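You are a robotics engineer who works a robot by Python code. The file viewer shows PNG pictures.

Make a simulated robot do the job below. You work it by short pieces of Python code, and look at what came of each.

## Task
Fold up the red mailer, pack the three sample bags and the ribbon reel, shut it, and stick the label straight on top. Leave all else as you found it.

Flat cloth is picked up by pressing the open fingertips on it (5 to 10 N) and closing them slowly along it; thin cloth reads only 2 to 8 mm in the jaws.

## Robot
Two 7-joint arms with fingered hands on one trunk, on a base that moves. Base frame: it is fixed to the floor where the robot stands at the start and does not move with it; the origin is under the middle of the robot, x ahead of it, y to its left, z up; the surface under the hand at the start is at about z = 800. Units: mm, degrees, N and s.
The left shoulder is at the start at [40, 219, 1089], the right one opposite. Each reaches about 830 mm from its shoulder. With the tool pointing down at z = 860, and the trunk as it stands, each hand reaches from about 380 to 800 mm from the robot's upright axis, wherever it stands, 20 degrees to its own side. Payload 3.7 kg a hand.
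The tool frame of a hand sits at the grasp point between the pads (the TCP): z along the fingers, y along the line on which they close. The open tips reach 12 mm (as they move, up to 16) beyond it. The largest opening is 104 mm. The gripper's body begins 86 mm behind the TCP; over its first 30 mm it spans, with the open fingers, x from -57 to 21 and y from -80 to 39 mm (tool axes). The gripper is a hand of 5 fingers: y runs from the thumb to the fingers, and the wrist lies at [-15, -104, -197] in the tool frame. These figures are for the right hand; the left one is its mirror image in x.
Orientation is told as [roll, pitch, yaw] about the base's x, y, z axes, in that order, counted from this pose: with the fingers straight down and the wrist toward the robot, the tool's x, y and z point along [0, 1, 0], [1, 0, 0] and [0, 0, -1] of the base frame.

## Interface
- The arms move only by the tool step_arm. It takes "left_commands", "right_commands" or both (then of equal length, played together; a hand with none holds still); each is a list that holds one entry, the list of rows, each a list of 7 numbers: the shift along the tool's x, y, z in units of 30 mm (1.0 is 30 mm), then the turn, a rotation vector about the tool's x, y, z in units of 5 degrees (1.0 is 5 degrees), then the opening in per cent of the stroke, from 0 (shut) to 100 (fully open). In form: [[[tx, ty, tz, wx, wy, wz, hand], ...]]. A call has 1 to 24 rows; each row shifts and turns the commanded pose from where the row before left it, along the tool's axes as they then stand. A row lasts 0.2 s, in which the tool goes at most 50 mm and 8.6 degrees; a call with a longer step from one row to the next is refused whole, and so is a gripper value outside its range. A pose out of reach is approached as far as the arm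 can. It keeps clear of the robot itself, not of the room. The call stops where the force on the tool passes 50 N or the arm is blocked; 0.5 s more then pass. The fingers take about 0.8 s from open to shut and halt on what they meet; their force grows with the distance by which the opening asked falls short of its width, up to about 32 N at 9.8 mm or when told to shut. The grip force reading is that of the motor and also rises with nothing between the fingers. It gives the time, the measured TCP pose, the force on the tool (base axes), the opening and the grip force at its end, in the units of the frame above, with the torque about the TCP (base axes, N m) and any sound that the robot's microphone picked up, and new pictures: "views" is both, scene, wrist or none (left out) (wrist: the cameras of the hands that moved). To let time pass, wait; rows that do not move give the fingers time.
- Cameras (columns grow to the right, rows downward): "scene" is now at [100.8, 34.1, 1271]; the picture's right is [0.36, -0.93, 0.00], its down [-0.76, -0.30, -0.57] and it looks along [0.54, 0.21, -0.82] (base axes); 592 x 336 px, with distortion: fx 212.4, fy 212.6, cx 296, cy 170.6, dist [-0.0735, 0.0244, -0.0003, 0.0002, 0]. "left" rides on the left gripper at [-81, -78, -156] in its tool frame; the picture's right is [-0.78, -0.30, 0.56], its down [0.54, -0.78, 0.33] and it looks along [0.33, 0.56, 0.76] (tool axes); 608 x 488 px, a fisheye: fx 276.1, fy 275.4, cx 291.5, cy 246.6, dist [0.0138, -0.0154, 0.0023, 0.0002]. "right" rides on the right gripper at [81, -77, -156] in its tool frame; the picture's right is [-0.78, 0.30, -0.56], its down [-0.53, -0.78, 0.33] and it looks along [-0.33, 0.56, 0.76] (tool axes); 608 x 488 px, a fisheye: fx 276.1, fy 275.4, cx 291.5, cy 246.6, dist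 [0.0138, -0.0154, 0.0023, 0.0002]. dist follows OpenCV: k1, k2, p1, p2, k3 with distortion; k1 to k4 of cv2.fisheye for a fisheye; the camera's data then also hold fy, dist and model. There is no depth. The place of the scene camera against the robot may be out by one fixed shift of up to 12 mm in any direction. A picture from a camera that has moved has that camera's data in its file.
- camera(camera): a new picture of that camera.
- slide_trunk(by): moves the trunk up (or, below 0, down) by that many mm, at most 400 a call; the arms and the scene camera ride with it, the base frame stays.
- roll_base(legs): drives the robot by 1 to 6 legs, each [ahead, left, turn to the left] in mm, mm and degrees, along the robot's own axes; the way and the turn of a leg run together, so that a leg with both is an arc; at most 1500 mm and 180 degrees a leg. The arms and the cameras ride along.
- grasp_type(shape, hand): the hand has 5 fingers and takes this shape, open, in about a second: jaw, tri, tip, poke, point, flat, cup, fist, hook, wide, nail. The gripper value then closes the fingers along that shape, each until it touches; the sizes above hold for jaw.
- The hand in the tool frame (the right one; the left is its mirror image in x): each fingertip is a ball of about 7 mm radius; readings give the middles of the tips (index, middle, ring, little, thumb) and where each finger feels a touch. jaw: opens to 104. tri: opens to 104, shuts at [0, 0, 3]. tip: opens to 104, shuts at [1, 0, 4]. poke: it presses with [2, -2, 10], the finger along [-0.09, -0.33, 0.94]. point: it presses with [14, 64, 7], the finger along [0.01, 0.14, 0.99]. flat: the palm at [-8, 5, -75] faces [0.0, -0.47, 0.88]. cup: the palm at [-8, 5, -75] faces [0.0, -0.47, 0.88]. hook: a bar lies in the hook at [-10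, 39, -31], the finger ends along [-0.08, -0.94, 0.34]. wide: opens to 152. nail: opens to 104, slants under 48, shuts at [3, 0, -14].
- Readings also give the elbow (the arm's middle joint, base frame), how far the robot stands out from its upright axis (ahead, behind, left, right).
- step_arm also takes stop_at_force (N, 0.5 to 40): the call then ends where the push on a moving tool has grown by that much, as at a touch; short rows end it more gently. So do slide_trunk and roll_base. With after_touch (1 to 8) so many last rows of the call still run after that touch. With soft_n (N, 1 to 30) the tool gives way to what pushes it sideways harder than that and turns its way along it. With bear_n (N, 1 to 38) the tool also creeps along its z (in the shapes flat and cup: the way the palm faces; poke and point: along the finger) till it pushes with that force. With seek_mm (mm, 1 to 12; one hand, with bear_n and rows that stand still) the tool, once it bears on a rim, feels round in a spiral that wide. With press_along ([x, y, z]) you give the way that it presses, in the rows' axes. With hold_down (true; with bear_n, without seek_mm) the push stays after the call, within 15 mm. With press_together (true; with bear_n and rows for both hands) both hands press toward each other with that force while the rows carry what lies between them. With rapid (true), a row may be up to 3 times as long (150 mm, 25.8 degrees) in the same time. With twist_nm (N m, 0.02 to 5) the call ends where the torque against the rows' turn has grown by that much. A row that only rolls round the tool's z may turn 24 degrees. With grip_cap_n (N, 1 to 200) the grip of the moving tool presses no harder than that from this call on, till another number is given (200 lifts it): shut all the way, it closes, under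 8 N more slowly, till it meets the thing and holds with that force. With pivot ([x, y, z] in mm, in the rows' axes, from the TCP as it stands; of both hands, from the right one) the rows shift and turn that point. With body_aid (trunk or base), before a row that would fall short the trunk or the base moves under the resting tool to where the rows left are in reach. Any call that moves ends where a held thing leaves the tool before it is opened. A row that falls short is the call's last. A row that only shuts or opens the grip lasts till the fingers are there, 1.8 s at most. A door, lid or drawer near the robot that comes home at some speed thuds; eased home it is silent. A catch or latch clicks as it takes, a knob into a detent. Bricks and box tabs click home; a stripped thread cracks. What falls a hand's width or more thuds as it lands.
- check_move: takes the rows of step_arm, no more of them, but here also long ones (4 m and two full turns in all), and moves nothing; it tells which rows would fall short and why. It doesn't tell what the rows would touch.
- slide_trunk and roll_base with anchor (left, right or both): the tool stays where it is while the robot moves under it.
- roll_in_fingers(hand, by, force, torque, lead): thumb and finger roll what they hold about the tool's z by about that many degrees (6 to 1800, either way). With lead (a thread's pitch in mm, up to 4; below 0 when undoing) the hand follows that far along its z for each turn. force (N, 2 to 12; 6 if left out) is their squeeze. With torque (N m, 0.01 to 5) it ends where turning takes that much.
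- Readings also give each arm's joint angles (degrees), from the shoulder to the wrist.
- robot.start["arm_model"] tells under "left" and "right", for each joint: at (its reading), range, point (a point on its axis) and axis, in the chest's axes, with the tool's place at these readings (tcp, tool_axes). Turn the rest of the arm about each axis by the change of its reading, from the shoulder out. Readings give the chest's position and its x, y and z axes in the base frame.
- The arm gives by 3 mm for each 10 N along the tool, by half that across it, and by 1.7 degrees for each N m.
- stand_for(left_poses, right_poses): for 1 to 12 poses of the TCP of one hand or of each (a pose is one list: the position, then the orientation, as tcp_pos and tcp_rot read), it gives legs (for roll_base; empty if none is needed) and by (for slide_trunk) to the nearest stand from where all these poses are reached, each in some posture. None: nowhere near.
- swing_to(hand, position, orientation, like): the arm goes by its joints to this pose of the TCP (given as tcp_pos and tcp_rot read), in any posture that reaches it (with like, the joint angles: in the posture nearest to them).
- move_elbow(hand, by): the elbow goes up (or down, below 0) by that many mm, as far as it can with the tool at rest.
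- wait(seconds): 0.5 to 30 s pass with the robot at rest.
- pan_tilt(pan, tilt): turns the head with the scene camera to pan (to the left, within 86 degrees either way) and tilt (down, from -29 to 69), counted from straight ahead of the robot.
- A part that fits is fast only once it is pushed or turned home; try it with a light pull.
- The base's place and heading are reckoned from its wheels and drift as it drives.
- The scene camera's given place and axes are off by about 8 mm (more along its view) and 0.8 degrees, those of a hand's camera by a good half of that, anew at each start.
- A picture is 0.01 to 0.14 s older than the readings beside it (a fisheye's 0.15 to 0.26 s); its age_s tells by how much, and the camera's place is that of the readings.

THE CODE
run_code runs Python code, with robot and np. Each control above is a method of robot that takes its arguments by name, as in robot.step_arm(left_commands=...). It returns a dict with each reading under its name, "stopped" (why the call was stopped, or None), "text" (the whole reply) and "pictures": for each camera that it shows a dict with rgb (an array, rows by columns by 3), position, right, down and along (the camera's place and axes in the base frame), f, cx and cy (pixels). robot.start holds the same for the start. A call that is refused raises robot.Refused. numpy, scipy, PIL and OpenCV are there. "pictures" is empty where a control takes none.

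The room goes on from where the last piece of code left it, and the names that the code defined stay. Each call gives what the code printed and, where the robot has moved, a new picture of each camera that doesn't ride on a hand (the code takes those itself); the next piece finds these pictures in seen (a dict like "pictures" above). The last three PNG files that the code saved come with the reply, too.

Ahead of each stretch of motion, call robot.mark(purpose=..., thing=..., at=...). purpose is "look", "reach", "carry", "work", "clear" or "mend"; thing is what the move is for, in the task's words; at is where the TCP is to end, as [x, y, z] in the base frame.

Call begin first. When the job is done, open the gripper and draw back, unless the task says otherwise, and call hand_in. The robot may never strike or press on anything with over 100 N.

Request:
begin()

```text
The code runs in /workdir/runs/start0.
time: 0.0
left_tcp_pos: [412.0, 449.0, 945.4]
left_tcp_rot: [0.0, 0.0, 0.0]
left_ft_force: [-0.5, -0.5, -0.3]
left_ft_torque: [-0.02, -0.04, 0.01]
left_opening: 103.6
left_grip_force: 0.1
left_shape: jaw
left_fingertips: [[-6.0, 57.8, 3.4], [11.5, 58.7, 4.4], [27.9, 59.6, 1.1], [42.2, 56.7, -18.9], [-0.2, -59.6, 1.5]]
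left_joint angles: [12.2, 62.0, 22.4, 114.6, 64.8, -96.0, 11.8]
left_elbow: [88.4, 504.0, 952.8]
right_tcp_pos: [486.3, 26.3, 901.6]
right_tcp_rot: [-0.1, 0.0, 0.0]
right_ft_force: [0.6, 0.7, 0.1]
right_ft_torque: [0.01, 0.0, 0.0]
right_opening: 103.7
right_grip_force: 0.0
right_shape: jaw
right_fingertips: [[5.9, 58.0, 3.2], [-10.9, 58.8, 4.2], [-28.1, 59.1, 0.0], [-43.2, 57.7, -20.0], [0.2, -59.1, 1.7]]
right_joint angles: [41.4, -15.4, -31.7, 103.3, -11.7, -114.8, 28.5]
right_elbow: [253.2, -126.0, 873.2]
trunk travel left (down, up): [-326.0, 145.0]
robot x, y, heading: [-0.9, -1.3, -0.0]
stands out: [562.0, 386.0, 575.0, 283.0]
chest position: [-0.1, 2.7, 1088.9]
chest axes: [[1.0, 0.0, -0.0011], [0.0, 1.0, -0.0025], [0.0011, 0.0025, 1.0]]
head pan, tilt: [21.2, 54.8]
at 0 s; pictures: scene
```

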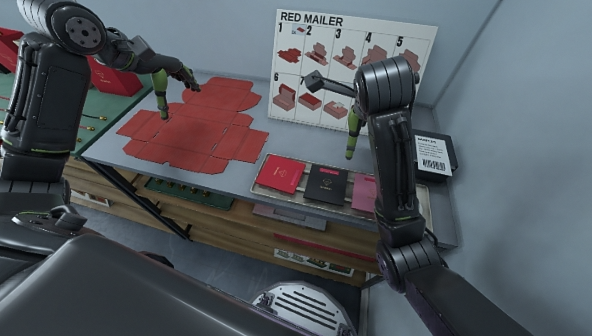

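```python
from PIL import Image
import cv2, json
print(robot.start.keys())
for k,v in robot.start.items():
    if k not in('pictures','text'): print(k, v if k!='arm_model' else json.dumps(v))
P={}
for c in ['scene','left','right']:
    r=robot.camera(camera=c)
    p=r['pictures'][c]; P[c]=p
    print(c,{k:v for k,v in p.items() if k!='rgb'})
    im=Image.fromarray(p['rgb']); s=3 if c=='scene' else 2
    im.resize((im.width*s,im.height*s),Image.LANCZOS).save(f'{c}0.png')
```

```text
dict_keys(['stopped', 'text', 'time', 'left_tcp_pos', 'left_tcp_rot', 'left_ft_force', 'left_ft_torque', 'left_opening', 'left_grip_force', 'left_shape', 'left_fingertips', 'left_joint angles', 'left_elbow', 'right_tcp_pos', 'right_tcp_rot', 'right_ft_force', 'right_ft_torque', 'right_opening', 'right_grip_force', 'right_shape', 'right_fingertips', 'right_joint angles', 'right_elbow', 'trunk travel left (down, up)', 'robot x, y, heading', 'stands out', 'chest position', 'chest axes', 'head pan, tilt', 'pictures', 'arm_model'])
stopped None
time 0.0
left_tcp_pos [412.0, 449.0, 945.4]
left_tcp_rot [0.0, 0.0, 0.0]
left_ft_force [-0.5, -0.5, -0.3]
left_ft_torque [-0.02, -0.04, 0.01]
left_opening 103.6
left_grip_force 0.1
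left_shape jaw
left_fingertips [[-6.0, 57.8, 3.4], [11.5, 58.7, 4.4], [27.9, 59.6, 1.1], [42.2, 56.7, -18.9], [-0.2, -59.6, 1.5]]
left_joint angles [12.2, 62.0, 22.4, 114.6, 64.8, -96.0, 11.8]
left_elbow [88.4, 504.0, 952.8]
right_tcp_pos [486.3, 26.3, 901.6]
right_tcp_rot [-0.1, 0.0, 0.0]
right_ft_force [0.6, 0.7, 0.1]
right_ft_torque [0.01, 0.0, 0.0]
right_opening 103.7
right_grip_force 0.0
right_shape jaw
right_fingertips [[5.9, 58.0, 3.2], [-10.9, 58.8, 4.2], [-28.1, 59.1, 0.0], [-43.2, 57.7, -20.0], [0.2, -59.1, 1.7]]
right_joint angles [41.4, -15.4, -31.7, 103.3, -11.7, -114.8, 28.5]
right_elbow [253.2, -126.0, 873.2]
trunk travel left (down, up) [-326.0, 145.0]
robot x, y, heading [-0.9, -1.3, -0.0]
stands out [562.0, 386.0, 575.0, 283.0]
chest position [-0.1, 2.7, 1088.9]
chest axes [[1.0, 0.0, -0.0011], [0.0, 1.0, -0.0025], [0.0011, 0.0025, 1.0]]
head pan, tilt [21.2, 54.8]
arm_model {"left": {"at": [12.24, 61.97, 22.44, 114.64, 64.85, -96.0, 11.83], "range": [[-66.0, 170.0], [-23.0, 147.0], [-147.0, 147.0], [2.0, 144.0], [-164.0, 164.0], [-115.0, 115.0], [-172.0, 172.0]], "point": [[38.9, 147.9, 1.0], [38.9, 216.4, 1.2], [48.4, 300.5, -42.3], [87.2, 500.3, -133.3], [162.9, 498.5, -74.5], [305.0, 457.4, 58.8], [338.1, 457.6, 14.9]], "axis": [[0.0, -1.0, -0.0025], [0.977, -0.0005, 0.2131], [-0.1001, -0.8838, 0.457], [0.5468, -0.4326, -0.7168], [-0.7138, 0.2065, -0.6692], [-0.1636, -0.9783, -0.1273], [-0.6027, -0.0031, 0.798]], "slides": [false, false, false, false, false, false, false], "tcp": [409.7, 443.2, -138.4], "tool_axes": [[0.0001, 1.0, 0.0039], [1.0, -0.0001, 0.0011], [0.0011, 0.0039, -1.0]]}, "right": {"at": [41.35, -15.41, -31.73, 103.26, -11.74, -114.78, 28.52], "range": [[-66.0, 170.0], [-23.0, 147.0], [-147.0, 147.0], [2.0, 144.0], [-164.0, 164.0],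 [-115.0, 115.0], [-172.0, 172.0]], "point": [[38.9, -153.3, 0.3], [38.9, -221.8, 0.1], [99.5, -196.4, -68.7], [252.0, -126.9, -215.7], [303.0, -79.0, -150.2], [379.6, 6.7, 12.4], [412.7, 6.8, -31.5]], "axis": [[0.0, -1.0, -0.0025], [-0.75, 0.0016, -0.6615], [0.6377, 0.2675, -0.7224], [0.5439, -0.8204, 0.1763], [0.3847, 0.4305, 0.8165], [0.3807, -0.8798, 0.2845], [0.6021, 0.0024, -0.7984]], "slides": [false, false, false, false, false, false, false], "tcp": [484.1, 22.3, -184.8], "tool_axes": [[0.0006, 1.0, 0.0034], [1.0, -0.0006, 0.0004], [0.0004, 0.0034, -1.0]]}}
scene {'position': array([ 100.8,   34.1, 1271. ]), 'right': array([ 0.3623, -0.9321,  0.0019]), 'down': array([-0.7623, -0.2975, -0.5749]), 'along': array([ 0.5364,  0.2068, -0.8183]), 'f': 212.4, 'cx': 296.0, 'cy': 170.6, 'fy': 212.6, 'dist': array([-0.0735,  0.0244, -0.0003,  0.0002,  0.    ]), 'model': 'radial', 'age_s': 0.104}
left {'position': array([ 333. ,  367.4, 1103.4]), 'right': array([-0.2975, -0.777 , -0.5548]), 'down': array([-0.7774,  0.5345, -0.3316]), 'along': array([ 0.5542,  0.3327, -0.763 ]), 'f': 276.1, 'cx': 291.5, 'cy': 246.6, 'fy': 275.4, 'dist': array([ 0.0138, -0.0154,  0.0023,  0.0002]), 'model': 'fisheye', 'age_s': 0.208}
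right {'position': array([ 410. ,  107.8, 1057.1]), 'right': array([ 0.2955, -0.7756,  0.5579]), 'down': array([-0.7773, -0.5346, -0.3317]), 'along': array([ 0.5555, -0.3357, -0.7608]), 'f': 276.1, 'cx': 291.5, 'cy': 246.6, 'fy': 275.4, 'dist': array([ 0.0138, -0.0154,  0.0023,  0.0002]), 'model': 'fisheye', 'age_s': 0.213}
at 0 s; pictures: scene0.png, left0.png, right0.png
```

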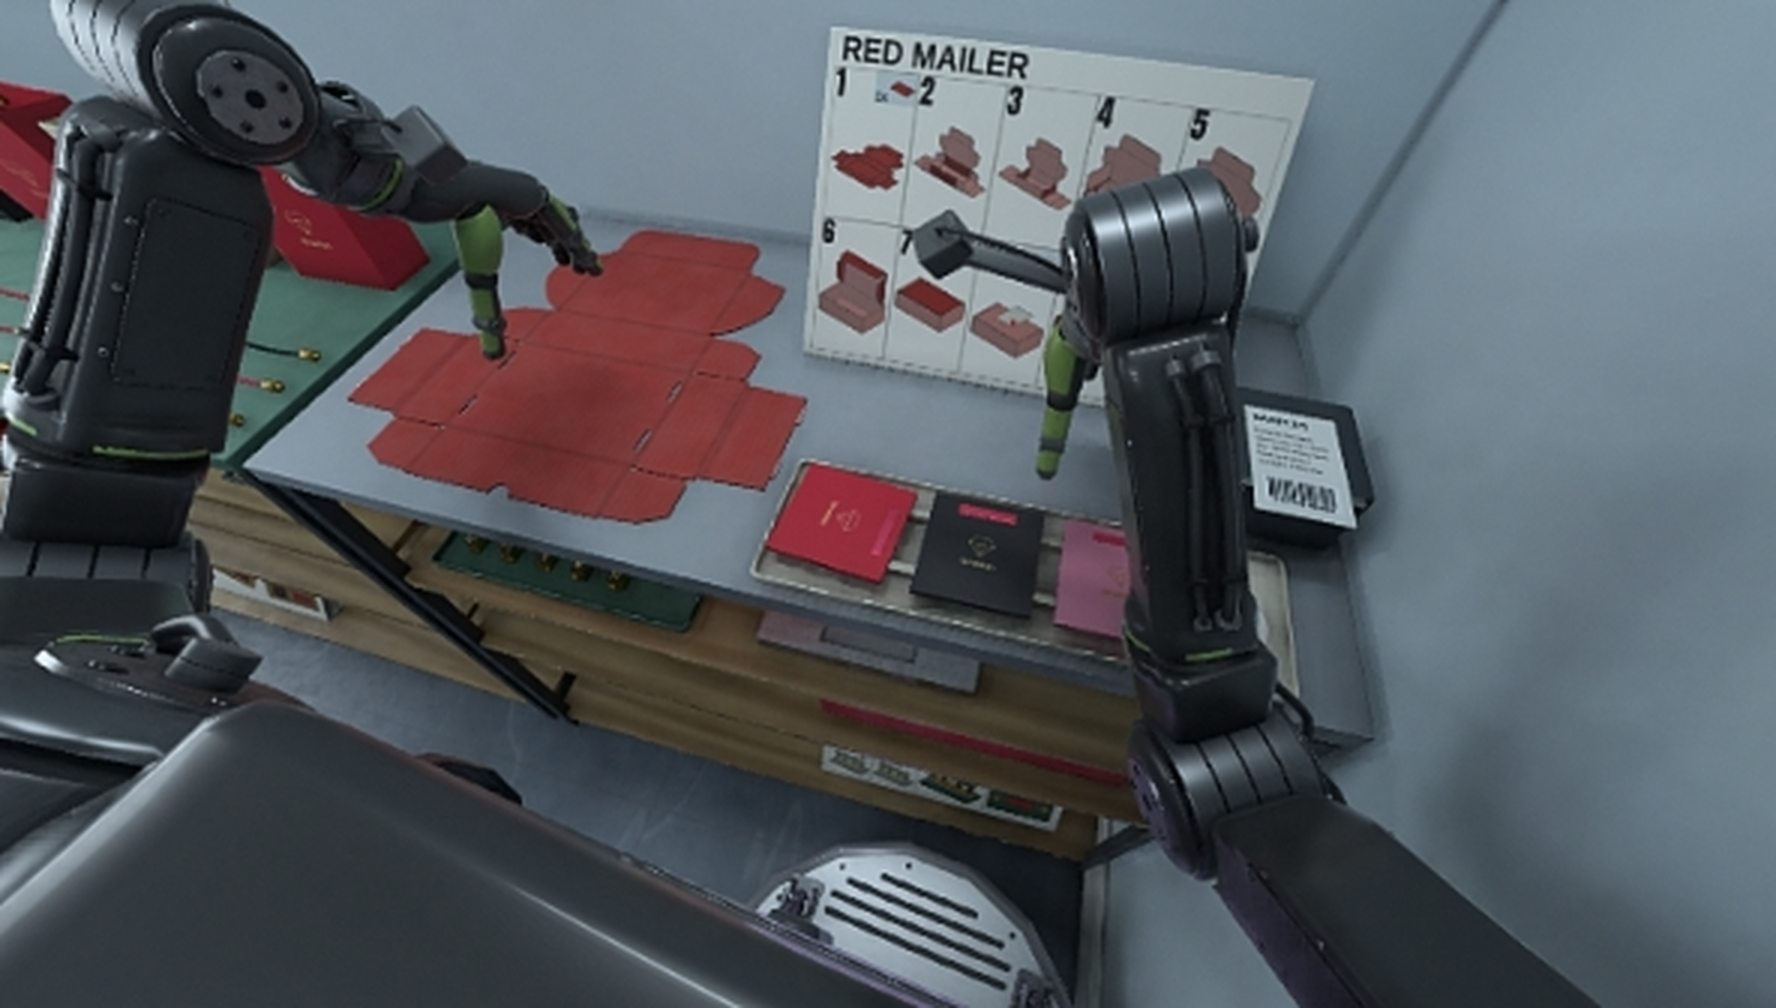

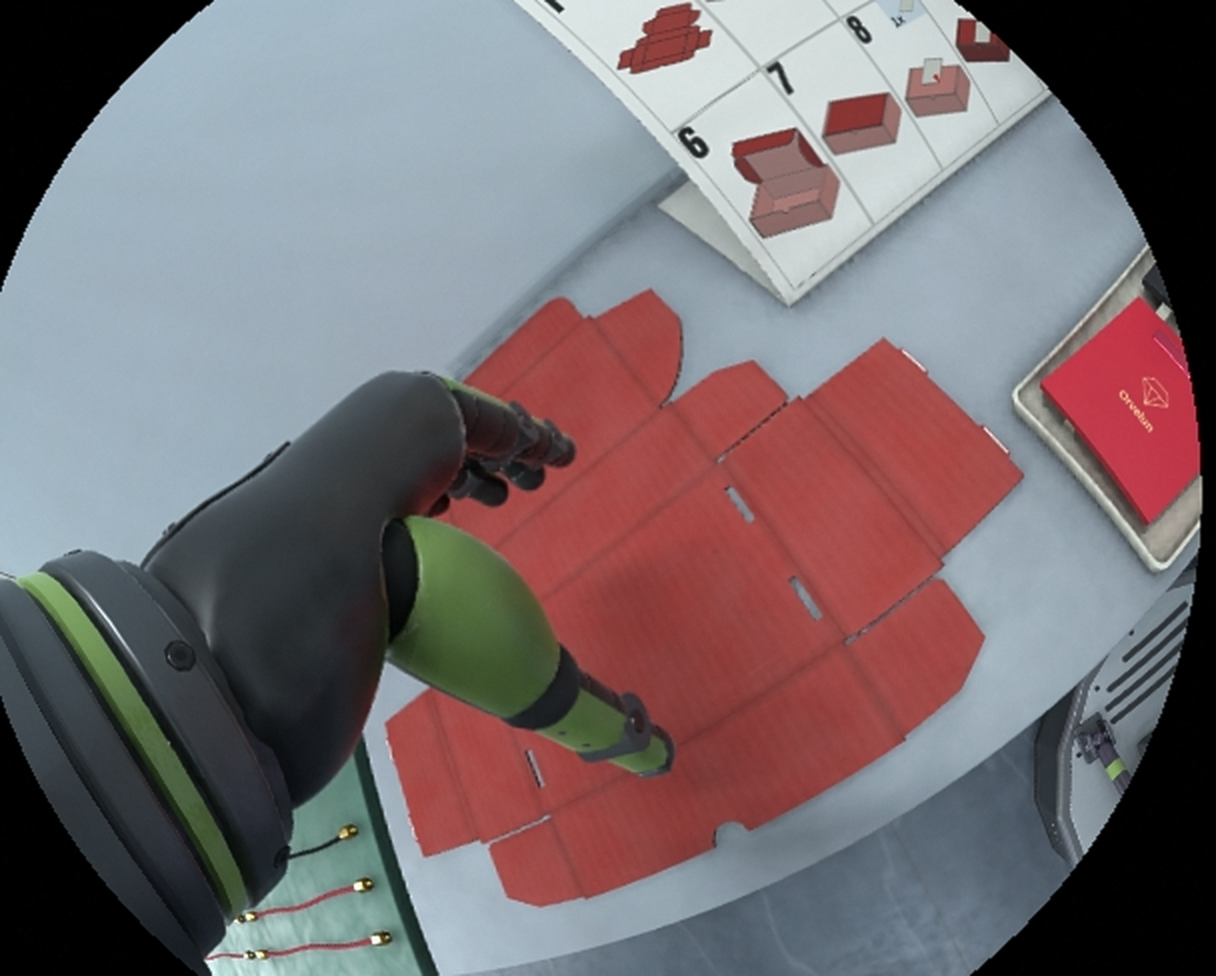

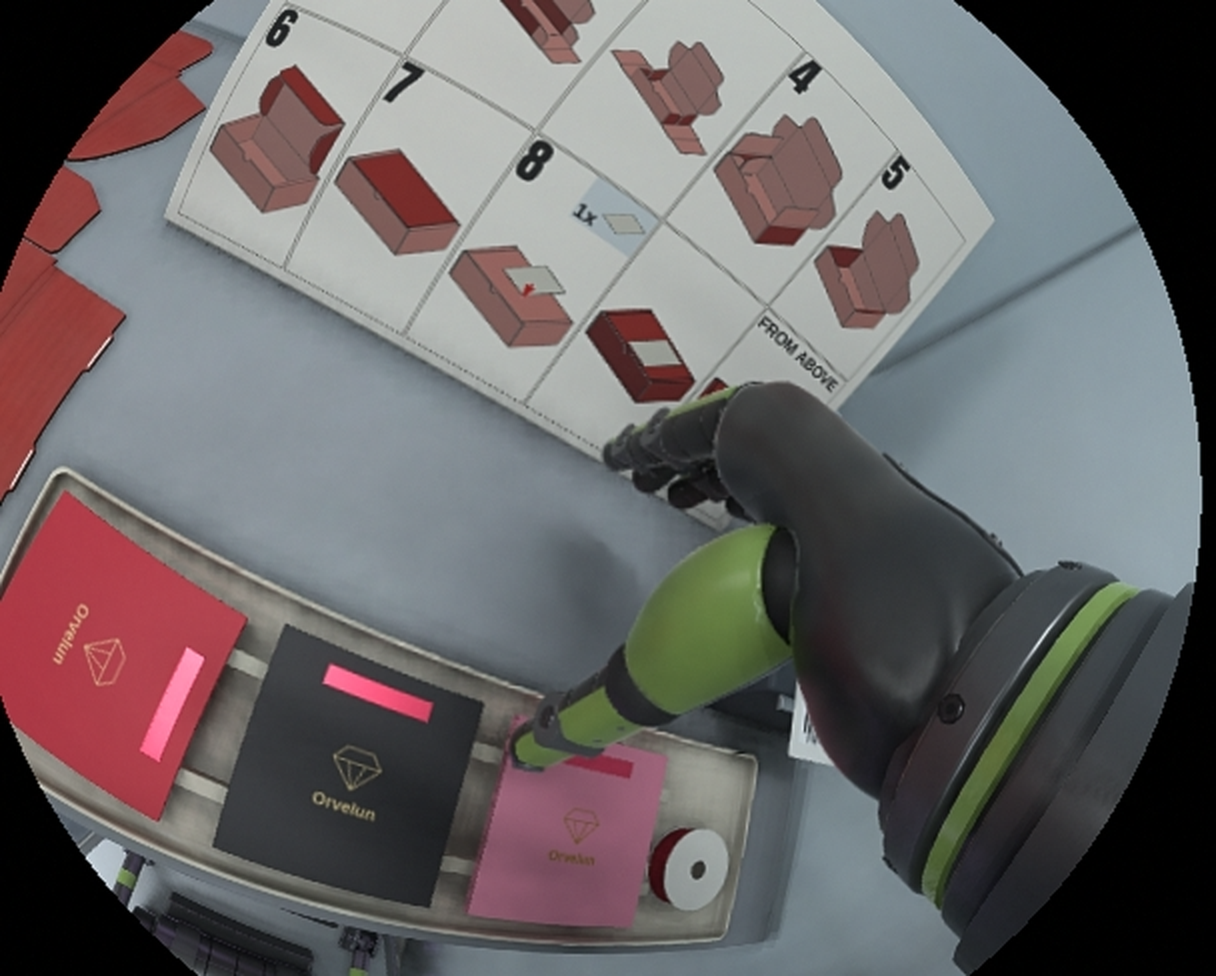

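```python
from scipy.spatial.transform import Rotation as Rot
from PIL import ImageDraw
def proj(p,X):
    X=np.asarray(X,float); d=X-p['position']
    x=d@p['right']; y=d@p['down']; z=d@p['along']
    k=p['dist']
    if p['model']=='fisheye':
        r=np.hypot(x,y); th=np.arctan2(r,z)
        td=th*(1+k[0]*th**2+k[1]*th**4+k[2]*th**6+k[3]*th**8)
        s=td/np.maximum(r,1e-9); u=x*s; v=y*s
        bad=th>1.35
    else:
        zz=np.maximum(z,1e-6)
        a=x/zz;b=y/zz;r2=a*a+b*b
        f=1+k[0]*r2+k[1]*r2**2+k[4]*r2**3
        u=a*f+2*k[2]*a*b+k[3]*(r2+2*a*a); v=b*f+k[2]*(r2+2*b*b)+2*k[3]*a*b
        bad=(z<1)|(r2>4)
    U=p['f']*u+p['cx'];V=p['fy']*v+p['cy']
    return np.stack([np.where(bad,-1e4,U),np.where(bad,-1e4,V)],-1)
def ray(p,u,v):
    K=np.array([[p['f'],0,p['cx']],[0,p['fy'],p['cy']],[0,0,1]])
    if p['model']=='fisheye':
        a=(u-p['cx'])/p['f'];b=(v-p['cy'])/p['fy'];td=np.hypot(a,b);k=p['dist'];th=td
        for _ in range(20):
            th=td/(1+k[0]*th**2+k[1]*th**4+k[2]*th**6+k[3]*th**8)
        d=np.array([a/max(td,1e-9)*np.sin(th),b/max(td,1e-9)*np.sin(th),np.cos(th)])
    else:
        q=cv2.undistortPointsIter(np.array([[[u,v]]],float),K,np.array(p['dist']),None,None,(3,100,1e-9))[0,0]
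        d=np.array([q[0],q[1],1.])
    d=d[0]*p['right']+d[1]*p['down']+d[2]*p['along']
    return d/np.linalg.norm(d)
def onz(p,u,v,z):
    d=ray(p,u,v); return p['position']+d*(z-p['position'][2])/d[2]
def tri(obs):
    A=np.zeros((3,3));b=np.zeros(3)
    for p,u,v in obs:
        d=ray(p,u,v);M=np.eye(3)-np.outer(d,d);A+=M;b+=M@p['position']
    X=np.linalg.solve(A,b)
    return X,[np.linalg.norm(np.cross(X-p['position'],ray(p,u,v))) for p,u,v in obs]
def snap(c,n=4):
    ps=[robot.camera(camera=c)['pictures'][c] for _ in range(n)]
    p=dict(ps[-1]); p['rgb']=np.mean([q['rgb'].astype(float) for q in ps],0).round().astype(np.uint8)
    for k in('position','right','down','along','dist'): p[k]=np.array(p[k],float)
    return p
def warp(p,O,ex,ey,W,H):
    jj,ii=np.meshgrid(np.arange(W),np.arange(H))
    X=np.asarray(O,float)+jj[...,None]*np.asarray(ex,float)+ii[...,None]*np.asarray(ey,float)
    uv=proj(p,X).astype(np.float32)
    return cv2.remap(p['rgb'],uv[...,0],uv[...,1],cv2.INTER_CUBIC)
def top(p,z,x0,x1,y0,y1,s=2,grid=50,name=None):
    W=int((y1-y0)*s);H=int((x1-x0)*s)
    im=Image.fromarray(warp(p,[x1,y1,z],[0,-1/s,0],[-1/s,0,0],W,H)); d=ImageDraw.Draw(im)
    if grid:
        for x in np.arange(np.ceil(x0/grid)*grid,x1,grid):
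            d.text((2,(x1-x)*s),f'{x:.0f}',fill=(255,255,0))
            for y in np.arange(np.ceil(y0/grid)*grid,y1,grid):
                u,v=(y1-y)*s,(x1-x)*s
                d.line([u-4,v,u+4,v],fill=(255,255,0));d.line([u,v-4,u,v+4],fill=(255,255,0))
        for y in np.arange(np.ceil(y0/grid)*grid,y1,grid): d.text(((y1-y)*s,2),f'{y:.0f}',fill=(255,255,0))
    if name: im.save(name)
    return im
def look(p,target,fov=40,W=1000,H=800,name=None):
    a=np.asarray(target,float)-p['position'];a/=np.linalg.norm(a)
    r=np.cross(a,[0,0,1]);r/=np.linalg.norm(r);dn=np.cross(a,r);f=W/2/np.tan(np.radians(fov/2))
    O=p['position']+ (a*f-r*W/2-dn*H/2)
    im=warp(p,O,r,dn,W,H)
    q=dict(position=p['position'],right=r,down=dn,along=a,f=f,fy=f,cx=W/2,cy=H/2,dist=np.zeros(5),model='radial',rgb=im)
    if name: Image.fromarray(im).save(name)
    return q
P={c:snap(c,8) for c in ['scene','left','right']}
P0=dict(P)
top(P['left'],800,250,800,100,700,2,name='a.png')
top(P['scene'],800,250,800,-300,750,1.5,name='b.png')
top(P['right'],800,250,800,-300,350,2,name='c.png')
```

```text
at 0 s; pictures: a.png, b.png, c.png
```

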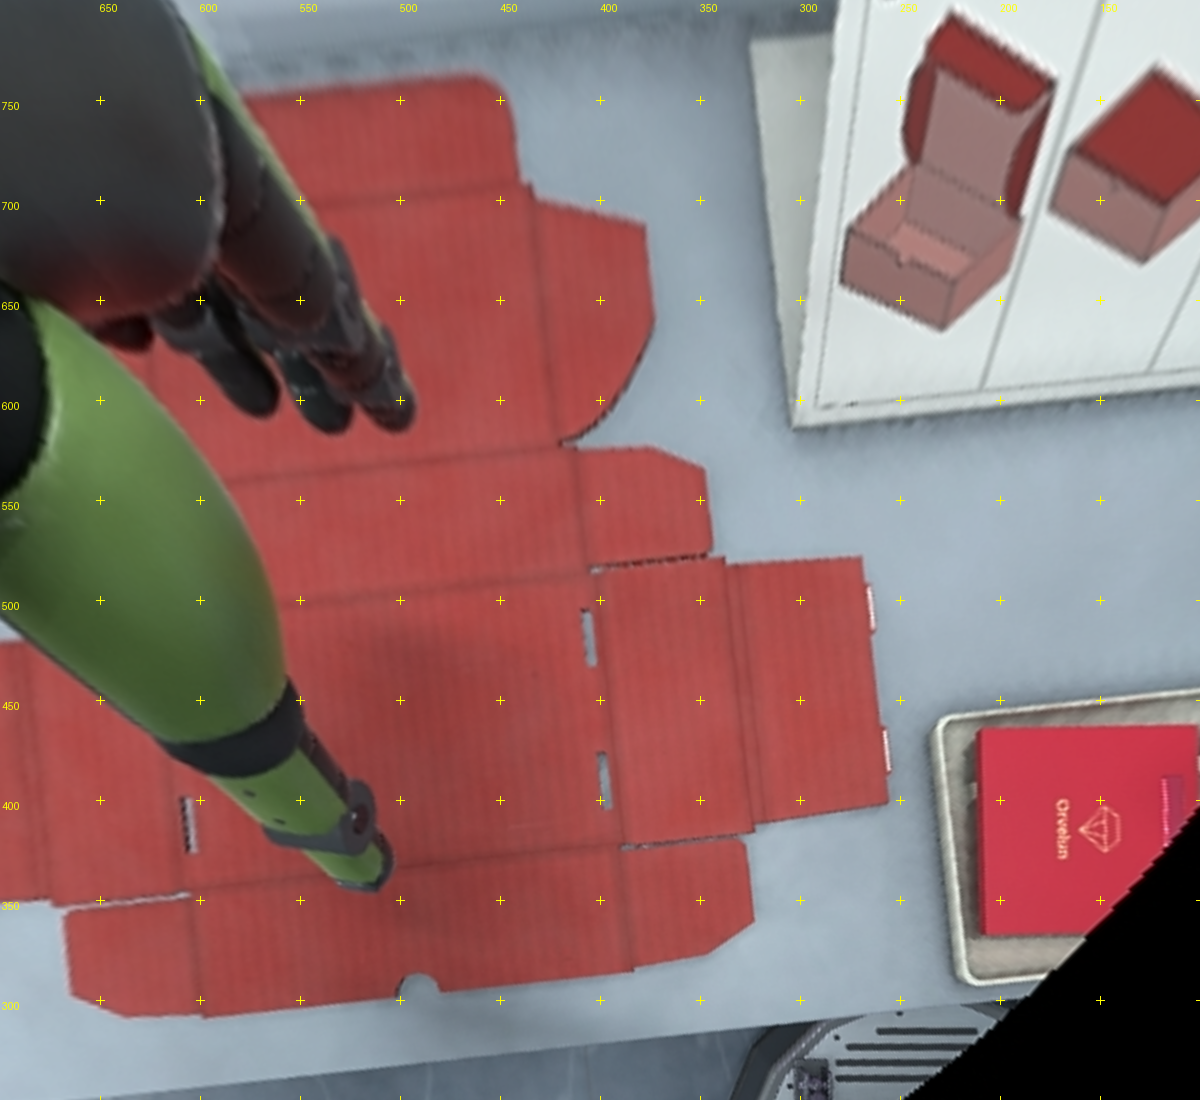

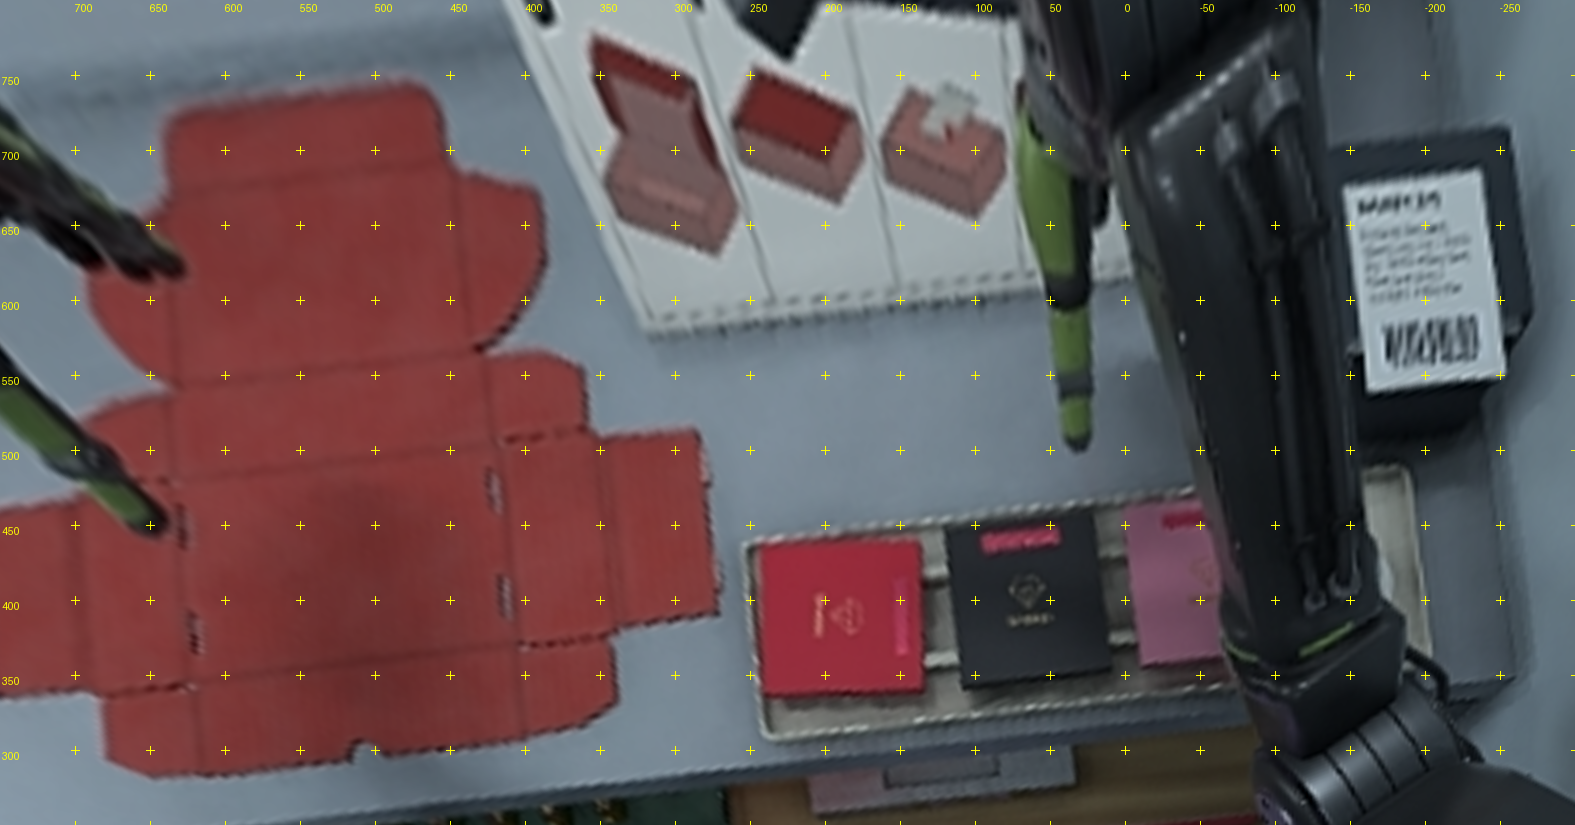

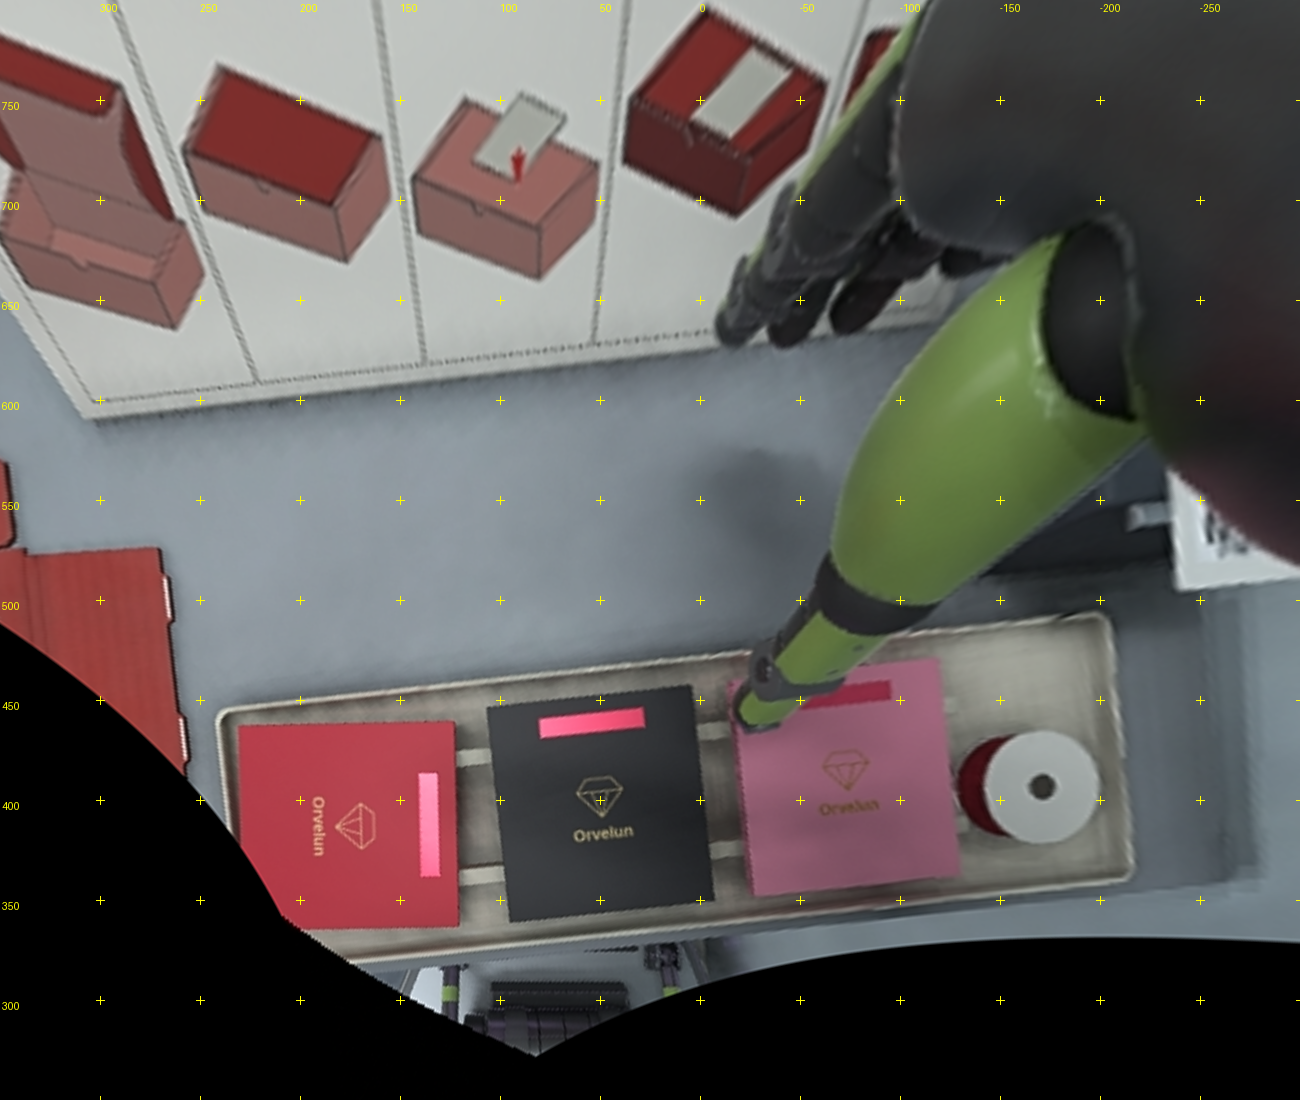

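```python
X,e=tri([(P['right'],992/2,218/2),(P['scene'],1313/3,78/3)]);print(X,e)
A,e=tri([(P['right'],167/2,218/2),(P['left'],790/2,303/2)]);print(A,e)
ey=np.array([0.1,-0.995,0]);
d=X-A;w=d@ey;up=d-w*ey;h=np.linalg.norm(up);up/=h;print(w,h,up)
s=3.2
for c,n in(('right','a.png'),('scene','b.png'),('left','c.png')):
    Image.fromarray(warp(P[c],A+up*(h+10)-ey*10,ey/s,-up/s,int((w+20)*s),int((h+20)*s))).save(n)
```

```text
[ 761.84473795  -82.75499541 1068.57546506] [np.float64(1.5684244717238345), np.float64(1.5684244717241238)]
[587.69990752 302.08091903 802.25758578] [np.float64(1.6072495658735781), np.float64(1.6072495658735086)]
400.32621790712733 298.4849101954759 [0.44930984 0.04519047 0.8922323 ]
at 0 s; pictures: a.png, b.png, c.png
```

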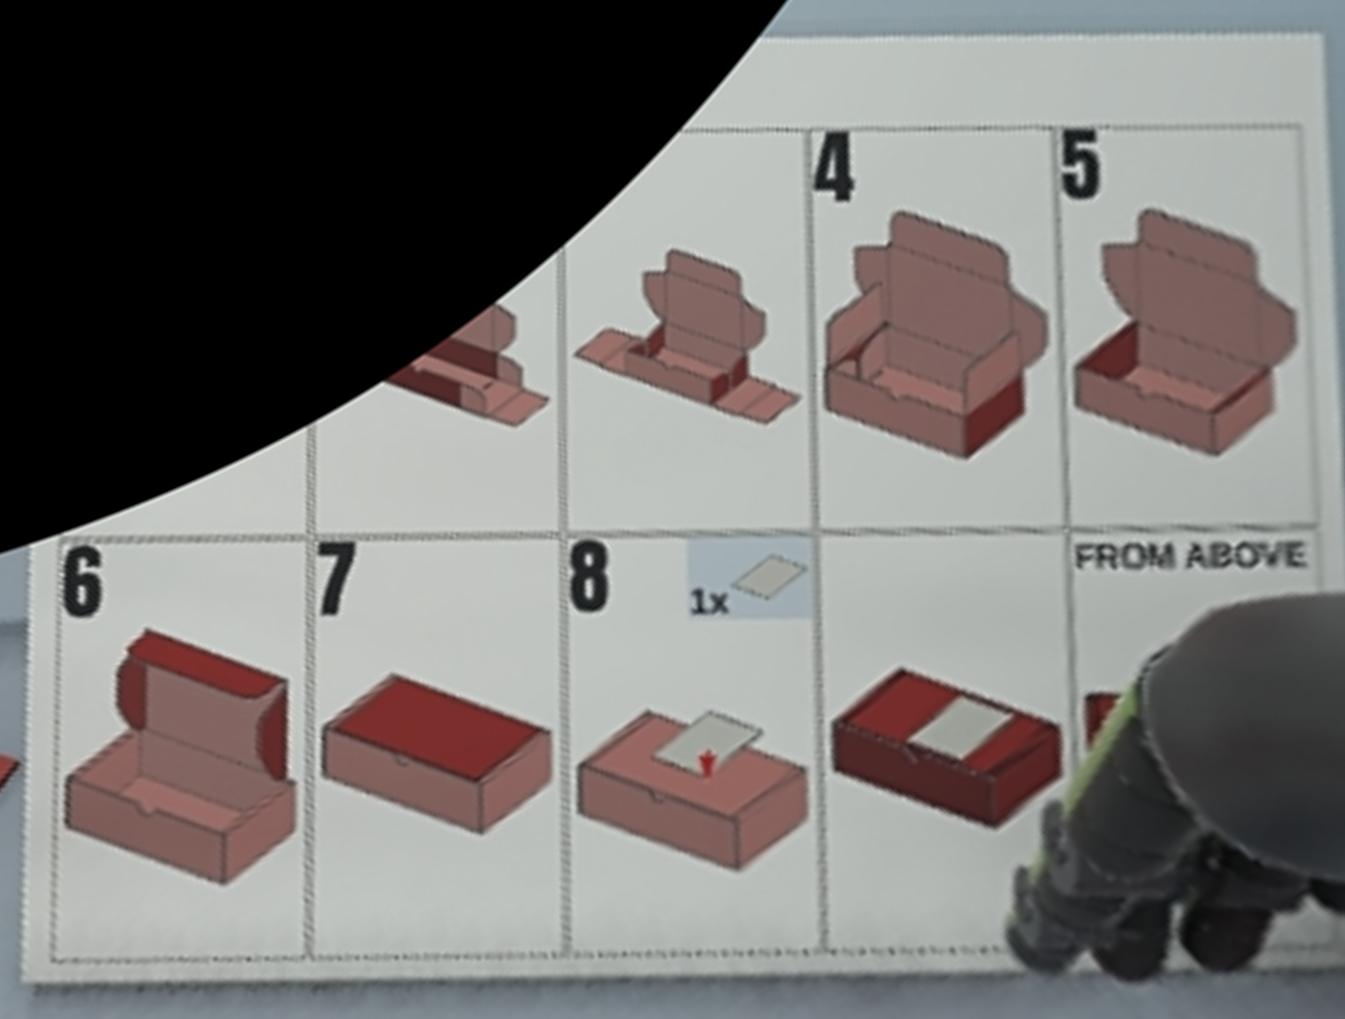

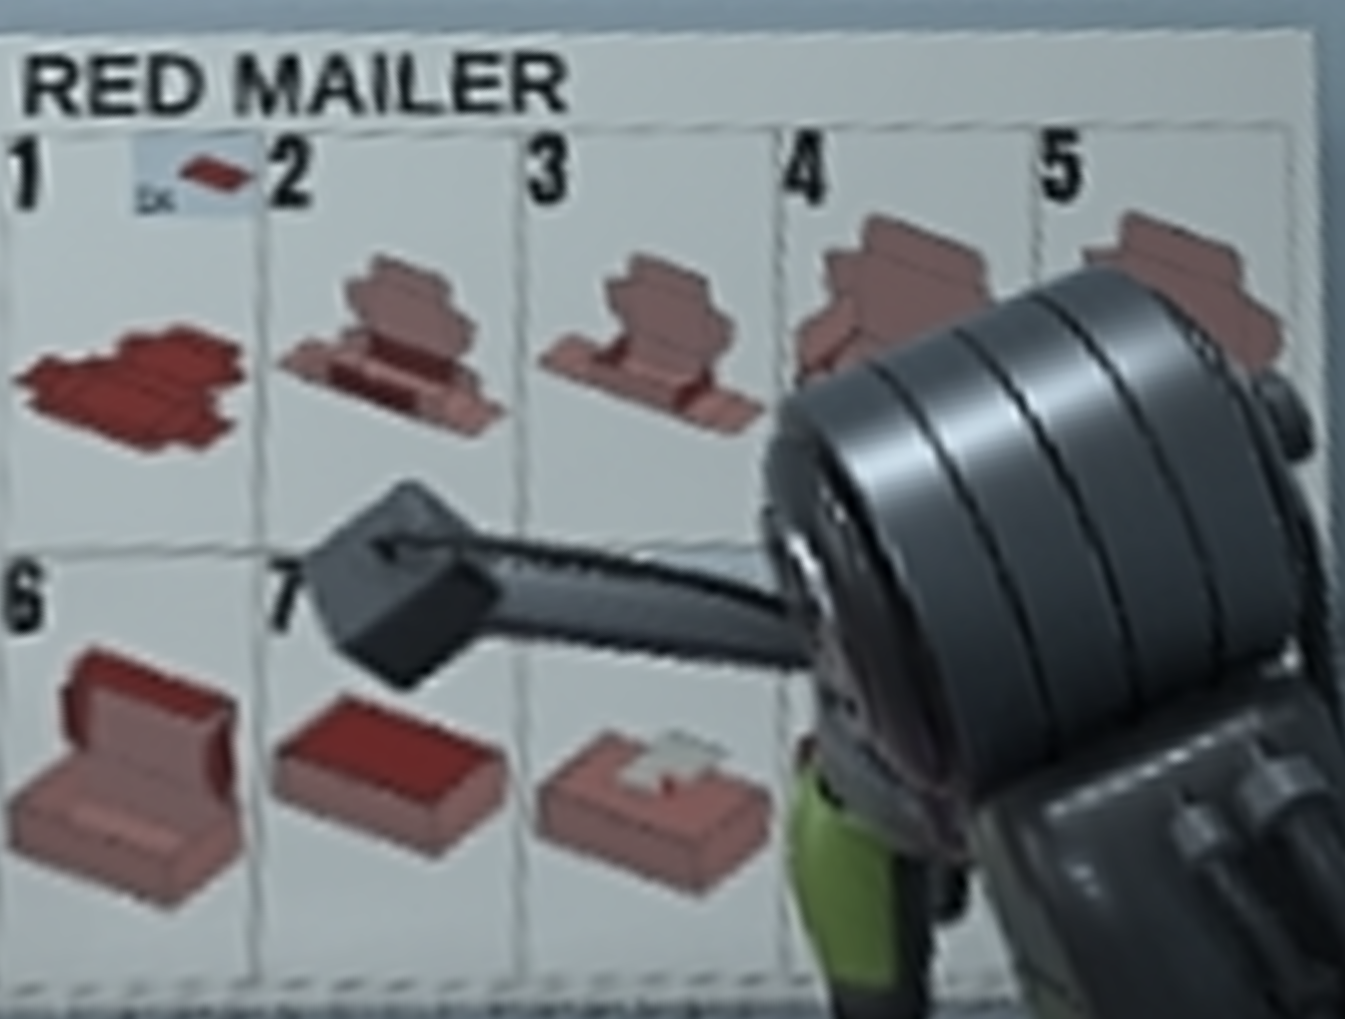

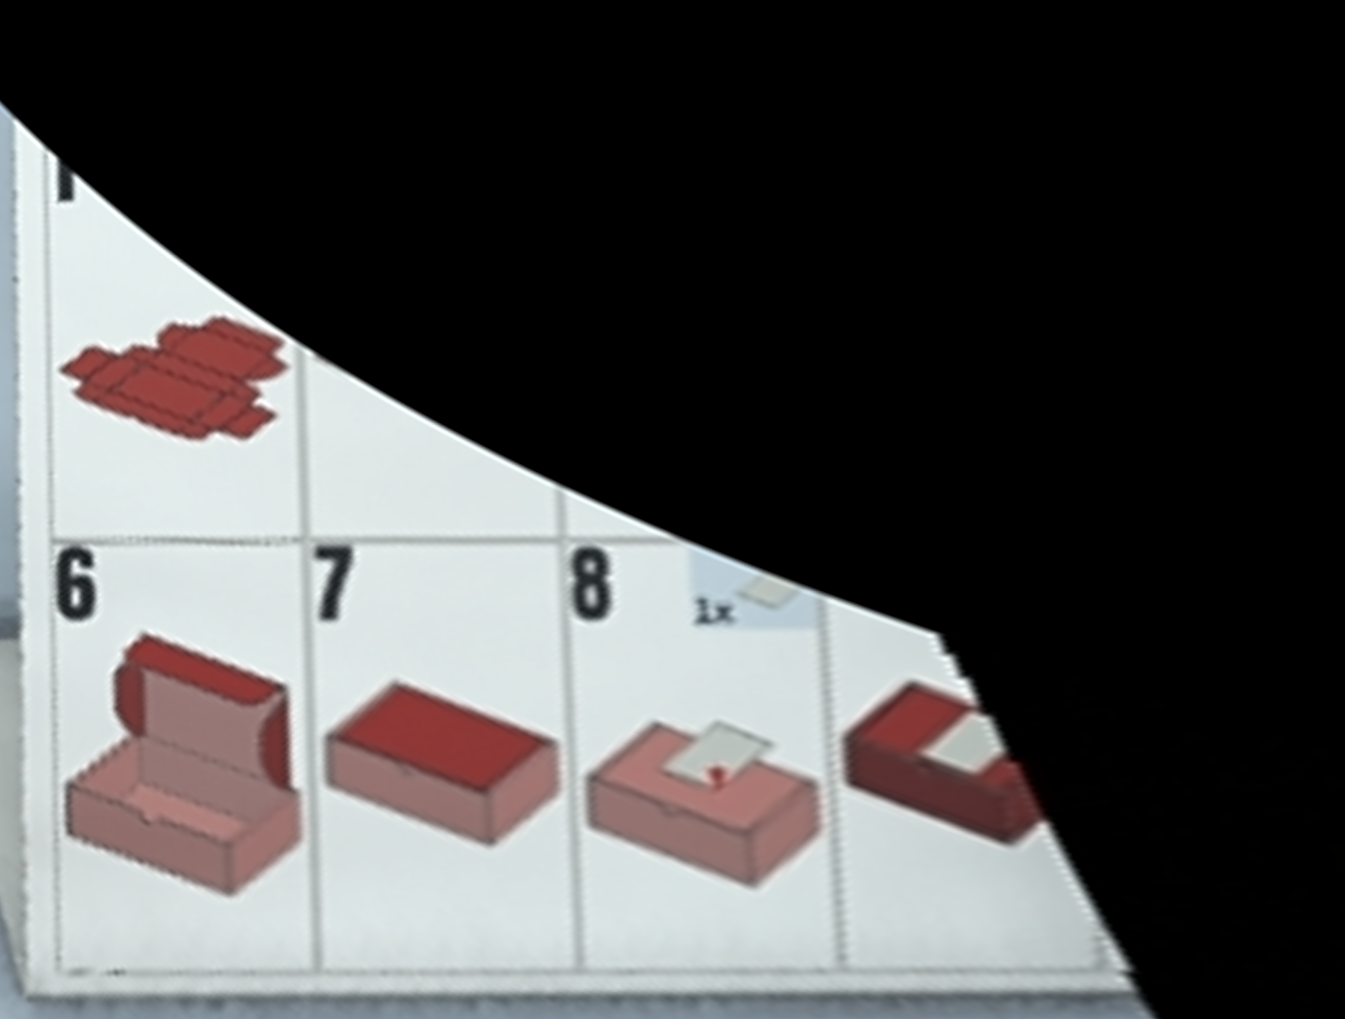

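```python
robot.mark(purpose="look",thing="red mailer and the way in front of it",at=[486,26,902])
r=robot.pan_tilt(pan=62,tilt=50)
print(r['text'])
S1=snap('scene',6)
Image.fromarray(S1['rgb']).resize((1776,1008),Image.LANCZOS).save('a.png')
top(S1,800,150,850,200,1100,1.6,name='b.png')
top(P0['left'],800,280,620,230,480,4.5,name='c.png')
```

```text
time: 1.5
left_tcp_pos: [411.8, 449.4, 945.4]
left_tcp_rot: [0.0, 0.0, 0.0]
left_ft_force: [-0.4, 0.0, -0.6]
left_ft_torque: [-0.01, -0.05, 0.01]
left_opening: 103.6
left_grip_force: 0.1
left_shape: jaw
left_fingertips: [[-6.0, 57.8, 3.4], [11.5, 58.7, 4.4], [27.9, 59.6, 1.1], [42.2, 56.7, -18.9], [-0.2, -59.6, 1.5]]
left_joint angles: [12.2, 62.0, 22.5, 114.5, 64.9, -96.0, 11.8]
left_elbow: [88.4, 504.0, 952.8]
right_tcp_pos: [486.4, 26.4, 901.4]
right_tcp_rot: [-0.2, 0.0, 0.0]
right_ft_force: [-0.4, -0.5, 0.9]
right_ft_torque: [-0.01, 0.02, 0.01]
right_opening: 103.7
right_grip_force: 0.1
right_shape: jaw
right_fingertips: [[5.9, 58.0, 3.2], [-10.9, 58.8, 4.2], [-28.1, 59.1, 0.0], [-43.2, 57.7, -20.0], [0.2, -59.1, 1.7]]
right_joint angles: [41.4, -15.4, -31.7, 103.2, -11.7, -114.8, 28.5]
right_elbow: [253.2, -126.0, 873.2]
trunk travel left (down, up): [-326.0, 145.0]
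robot x, y, heading: [-0.9, -1.3, -0.0]
stands out: [562.0, 386.0, 575.0, 283.0]
chest position: [-0.2, 2.7, 1088.9]
chest axes: [[1.0, 0.0, -0.001], [0.0, 1.0, -0.0025], [0.001, 0.0025, 1.0]]
head pan, tilt: [61.9, 50.0]
at 1 s; pictures: scene, a.png, b.png, c.png
```

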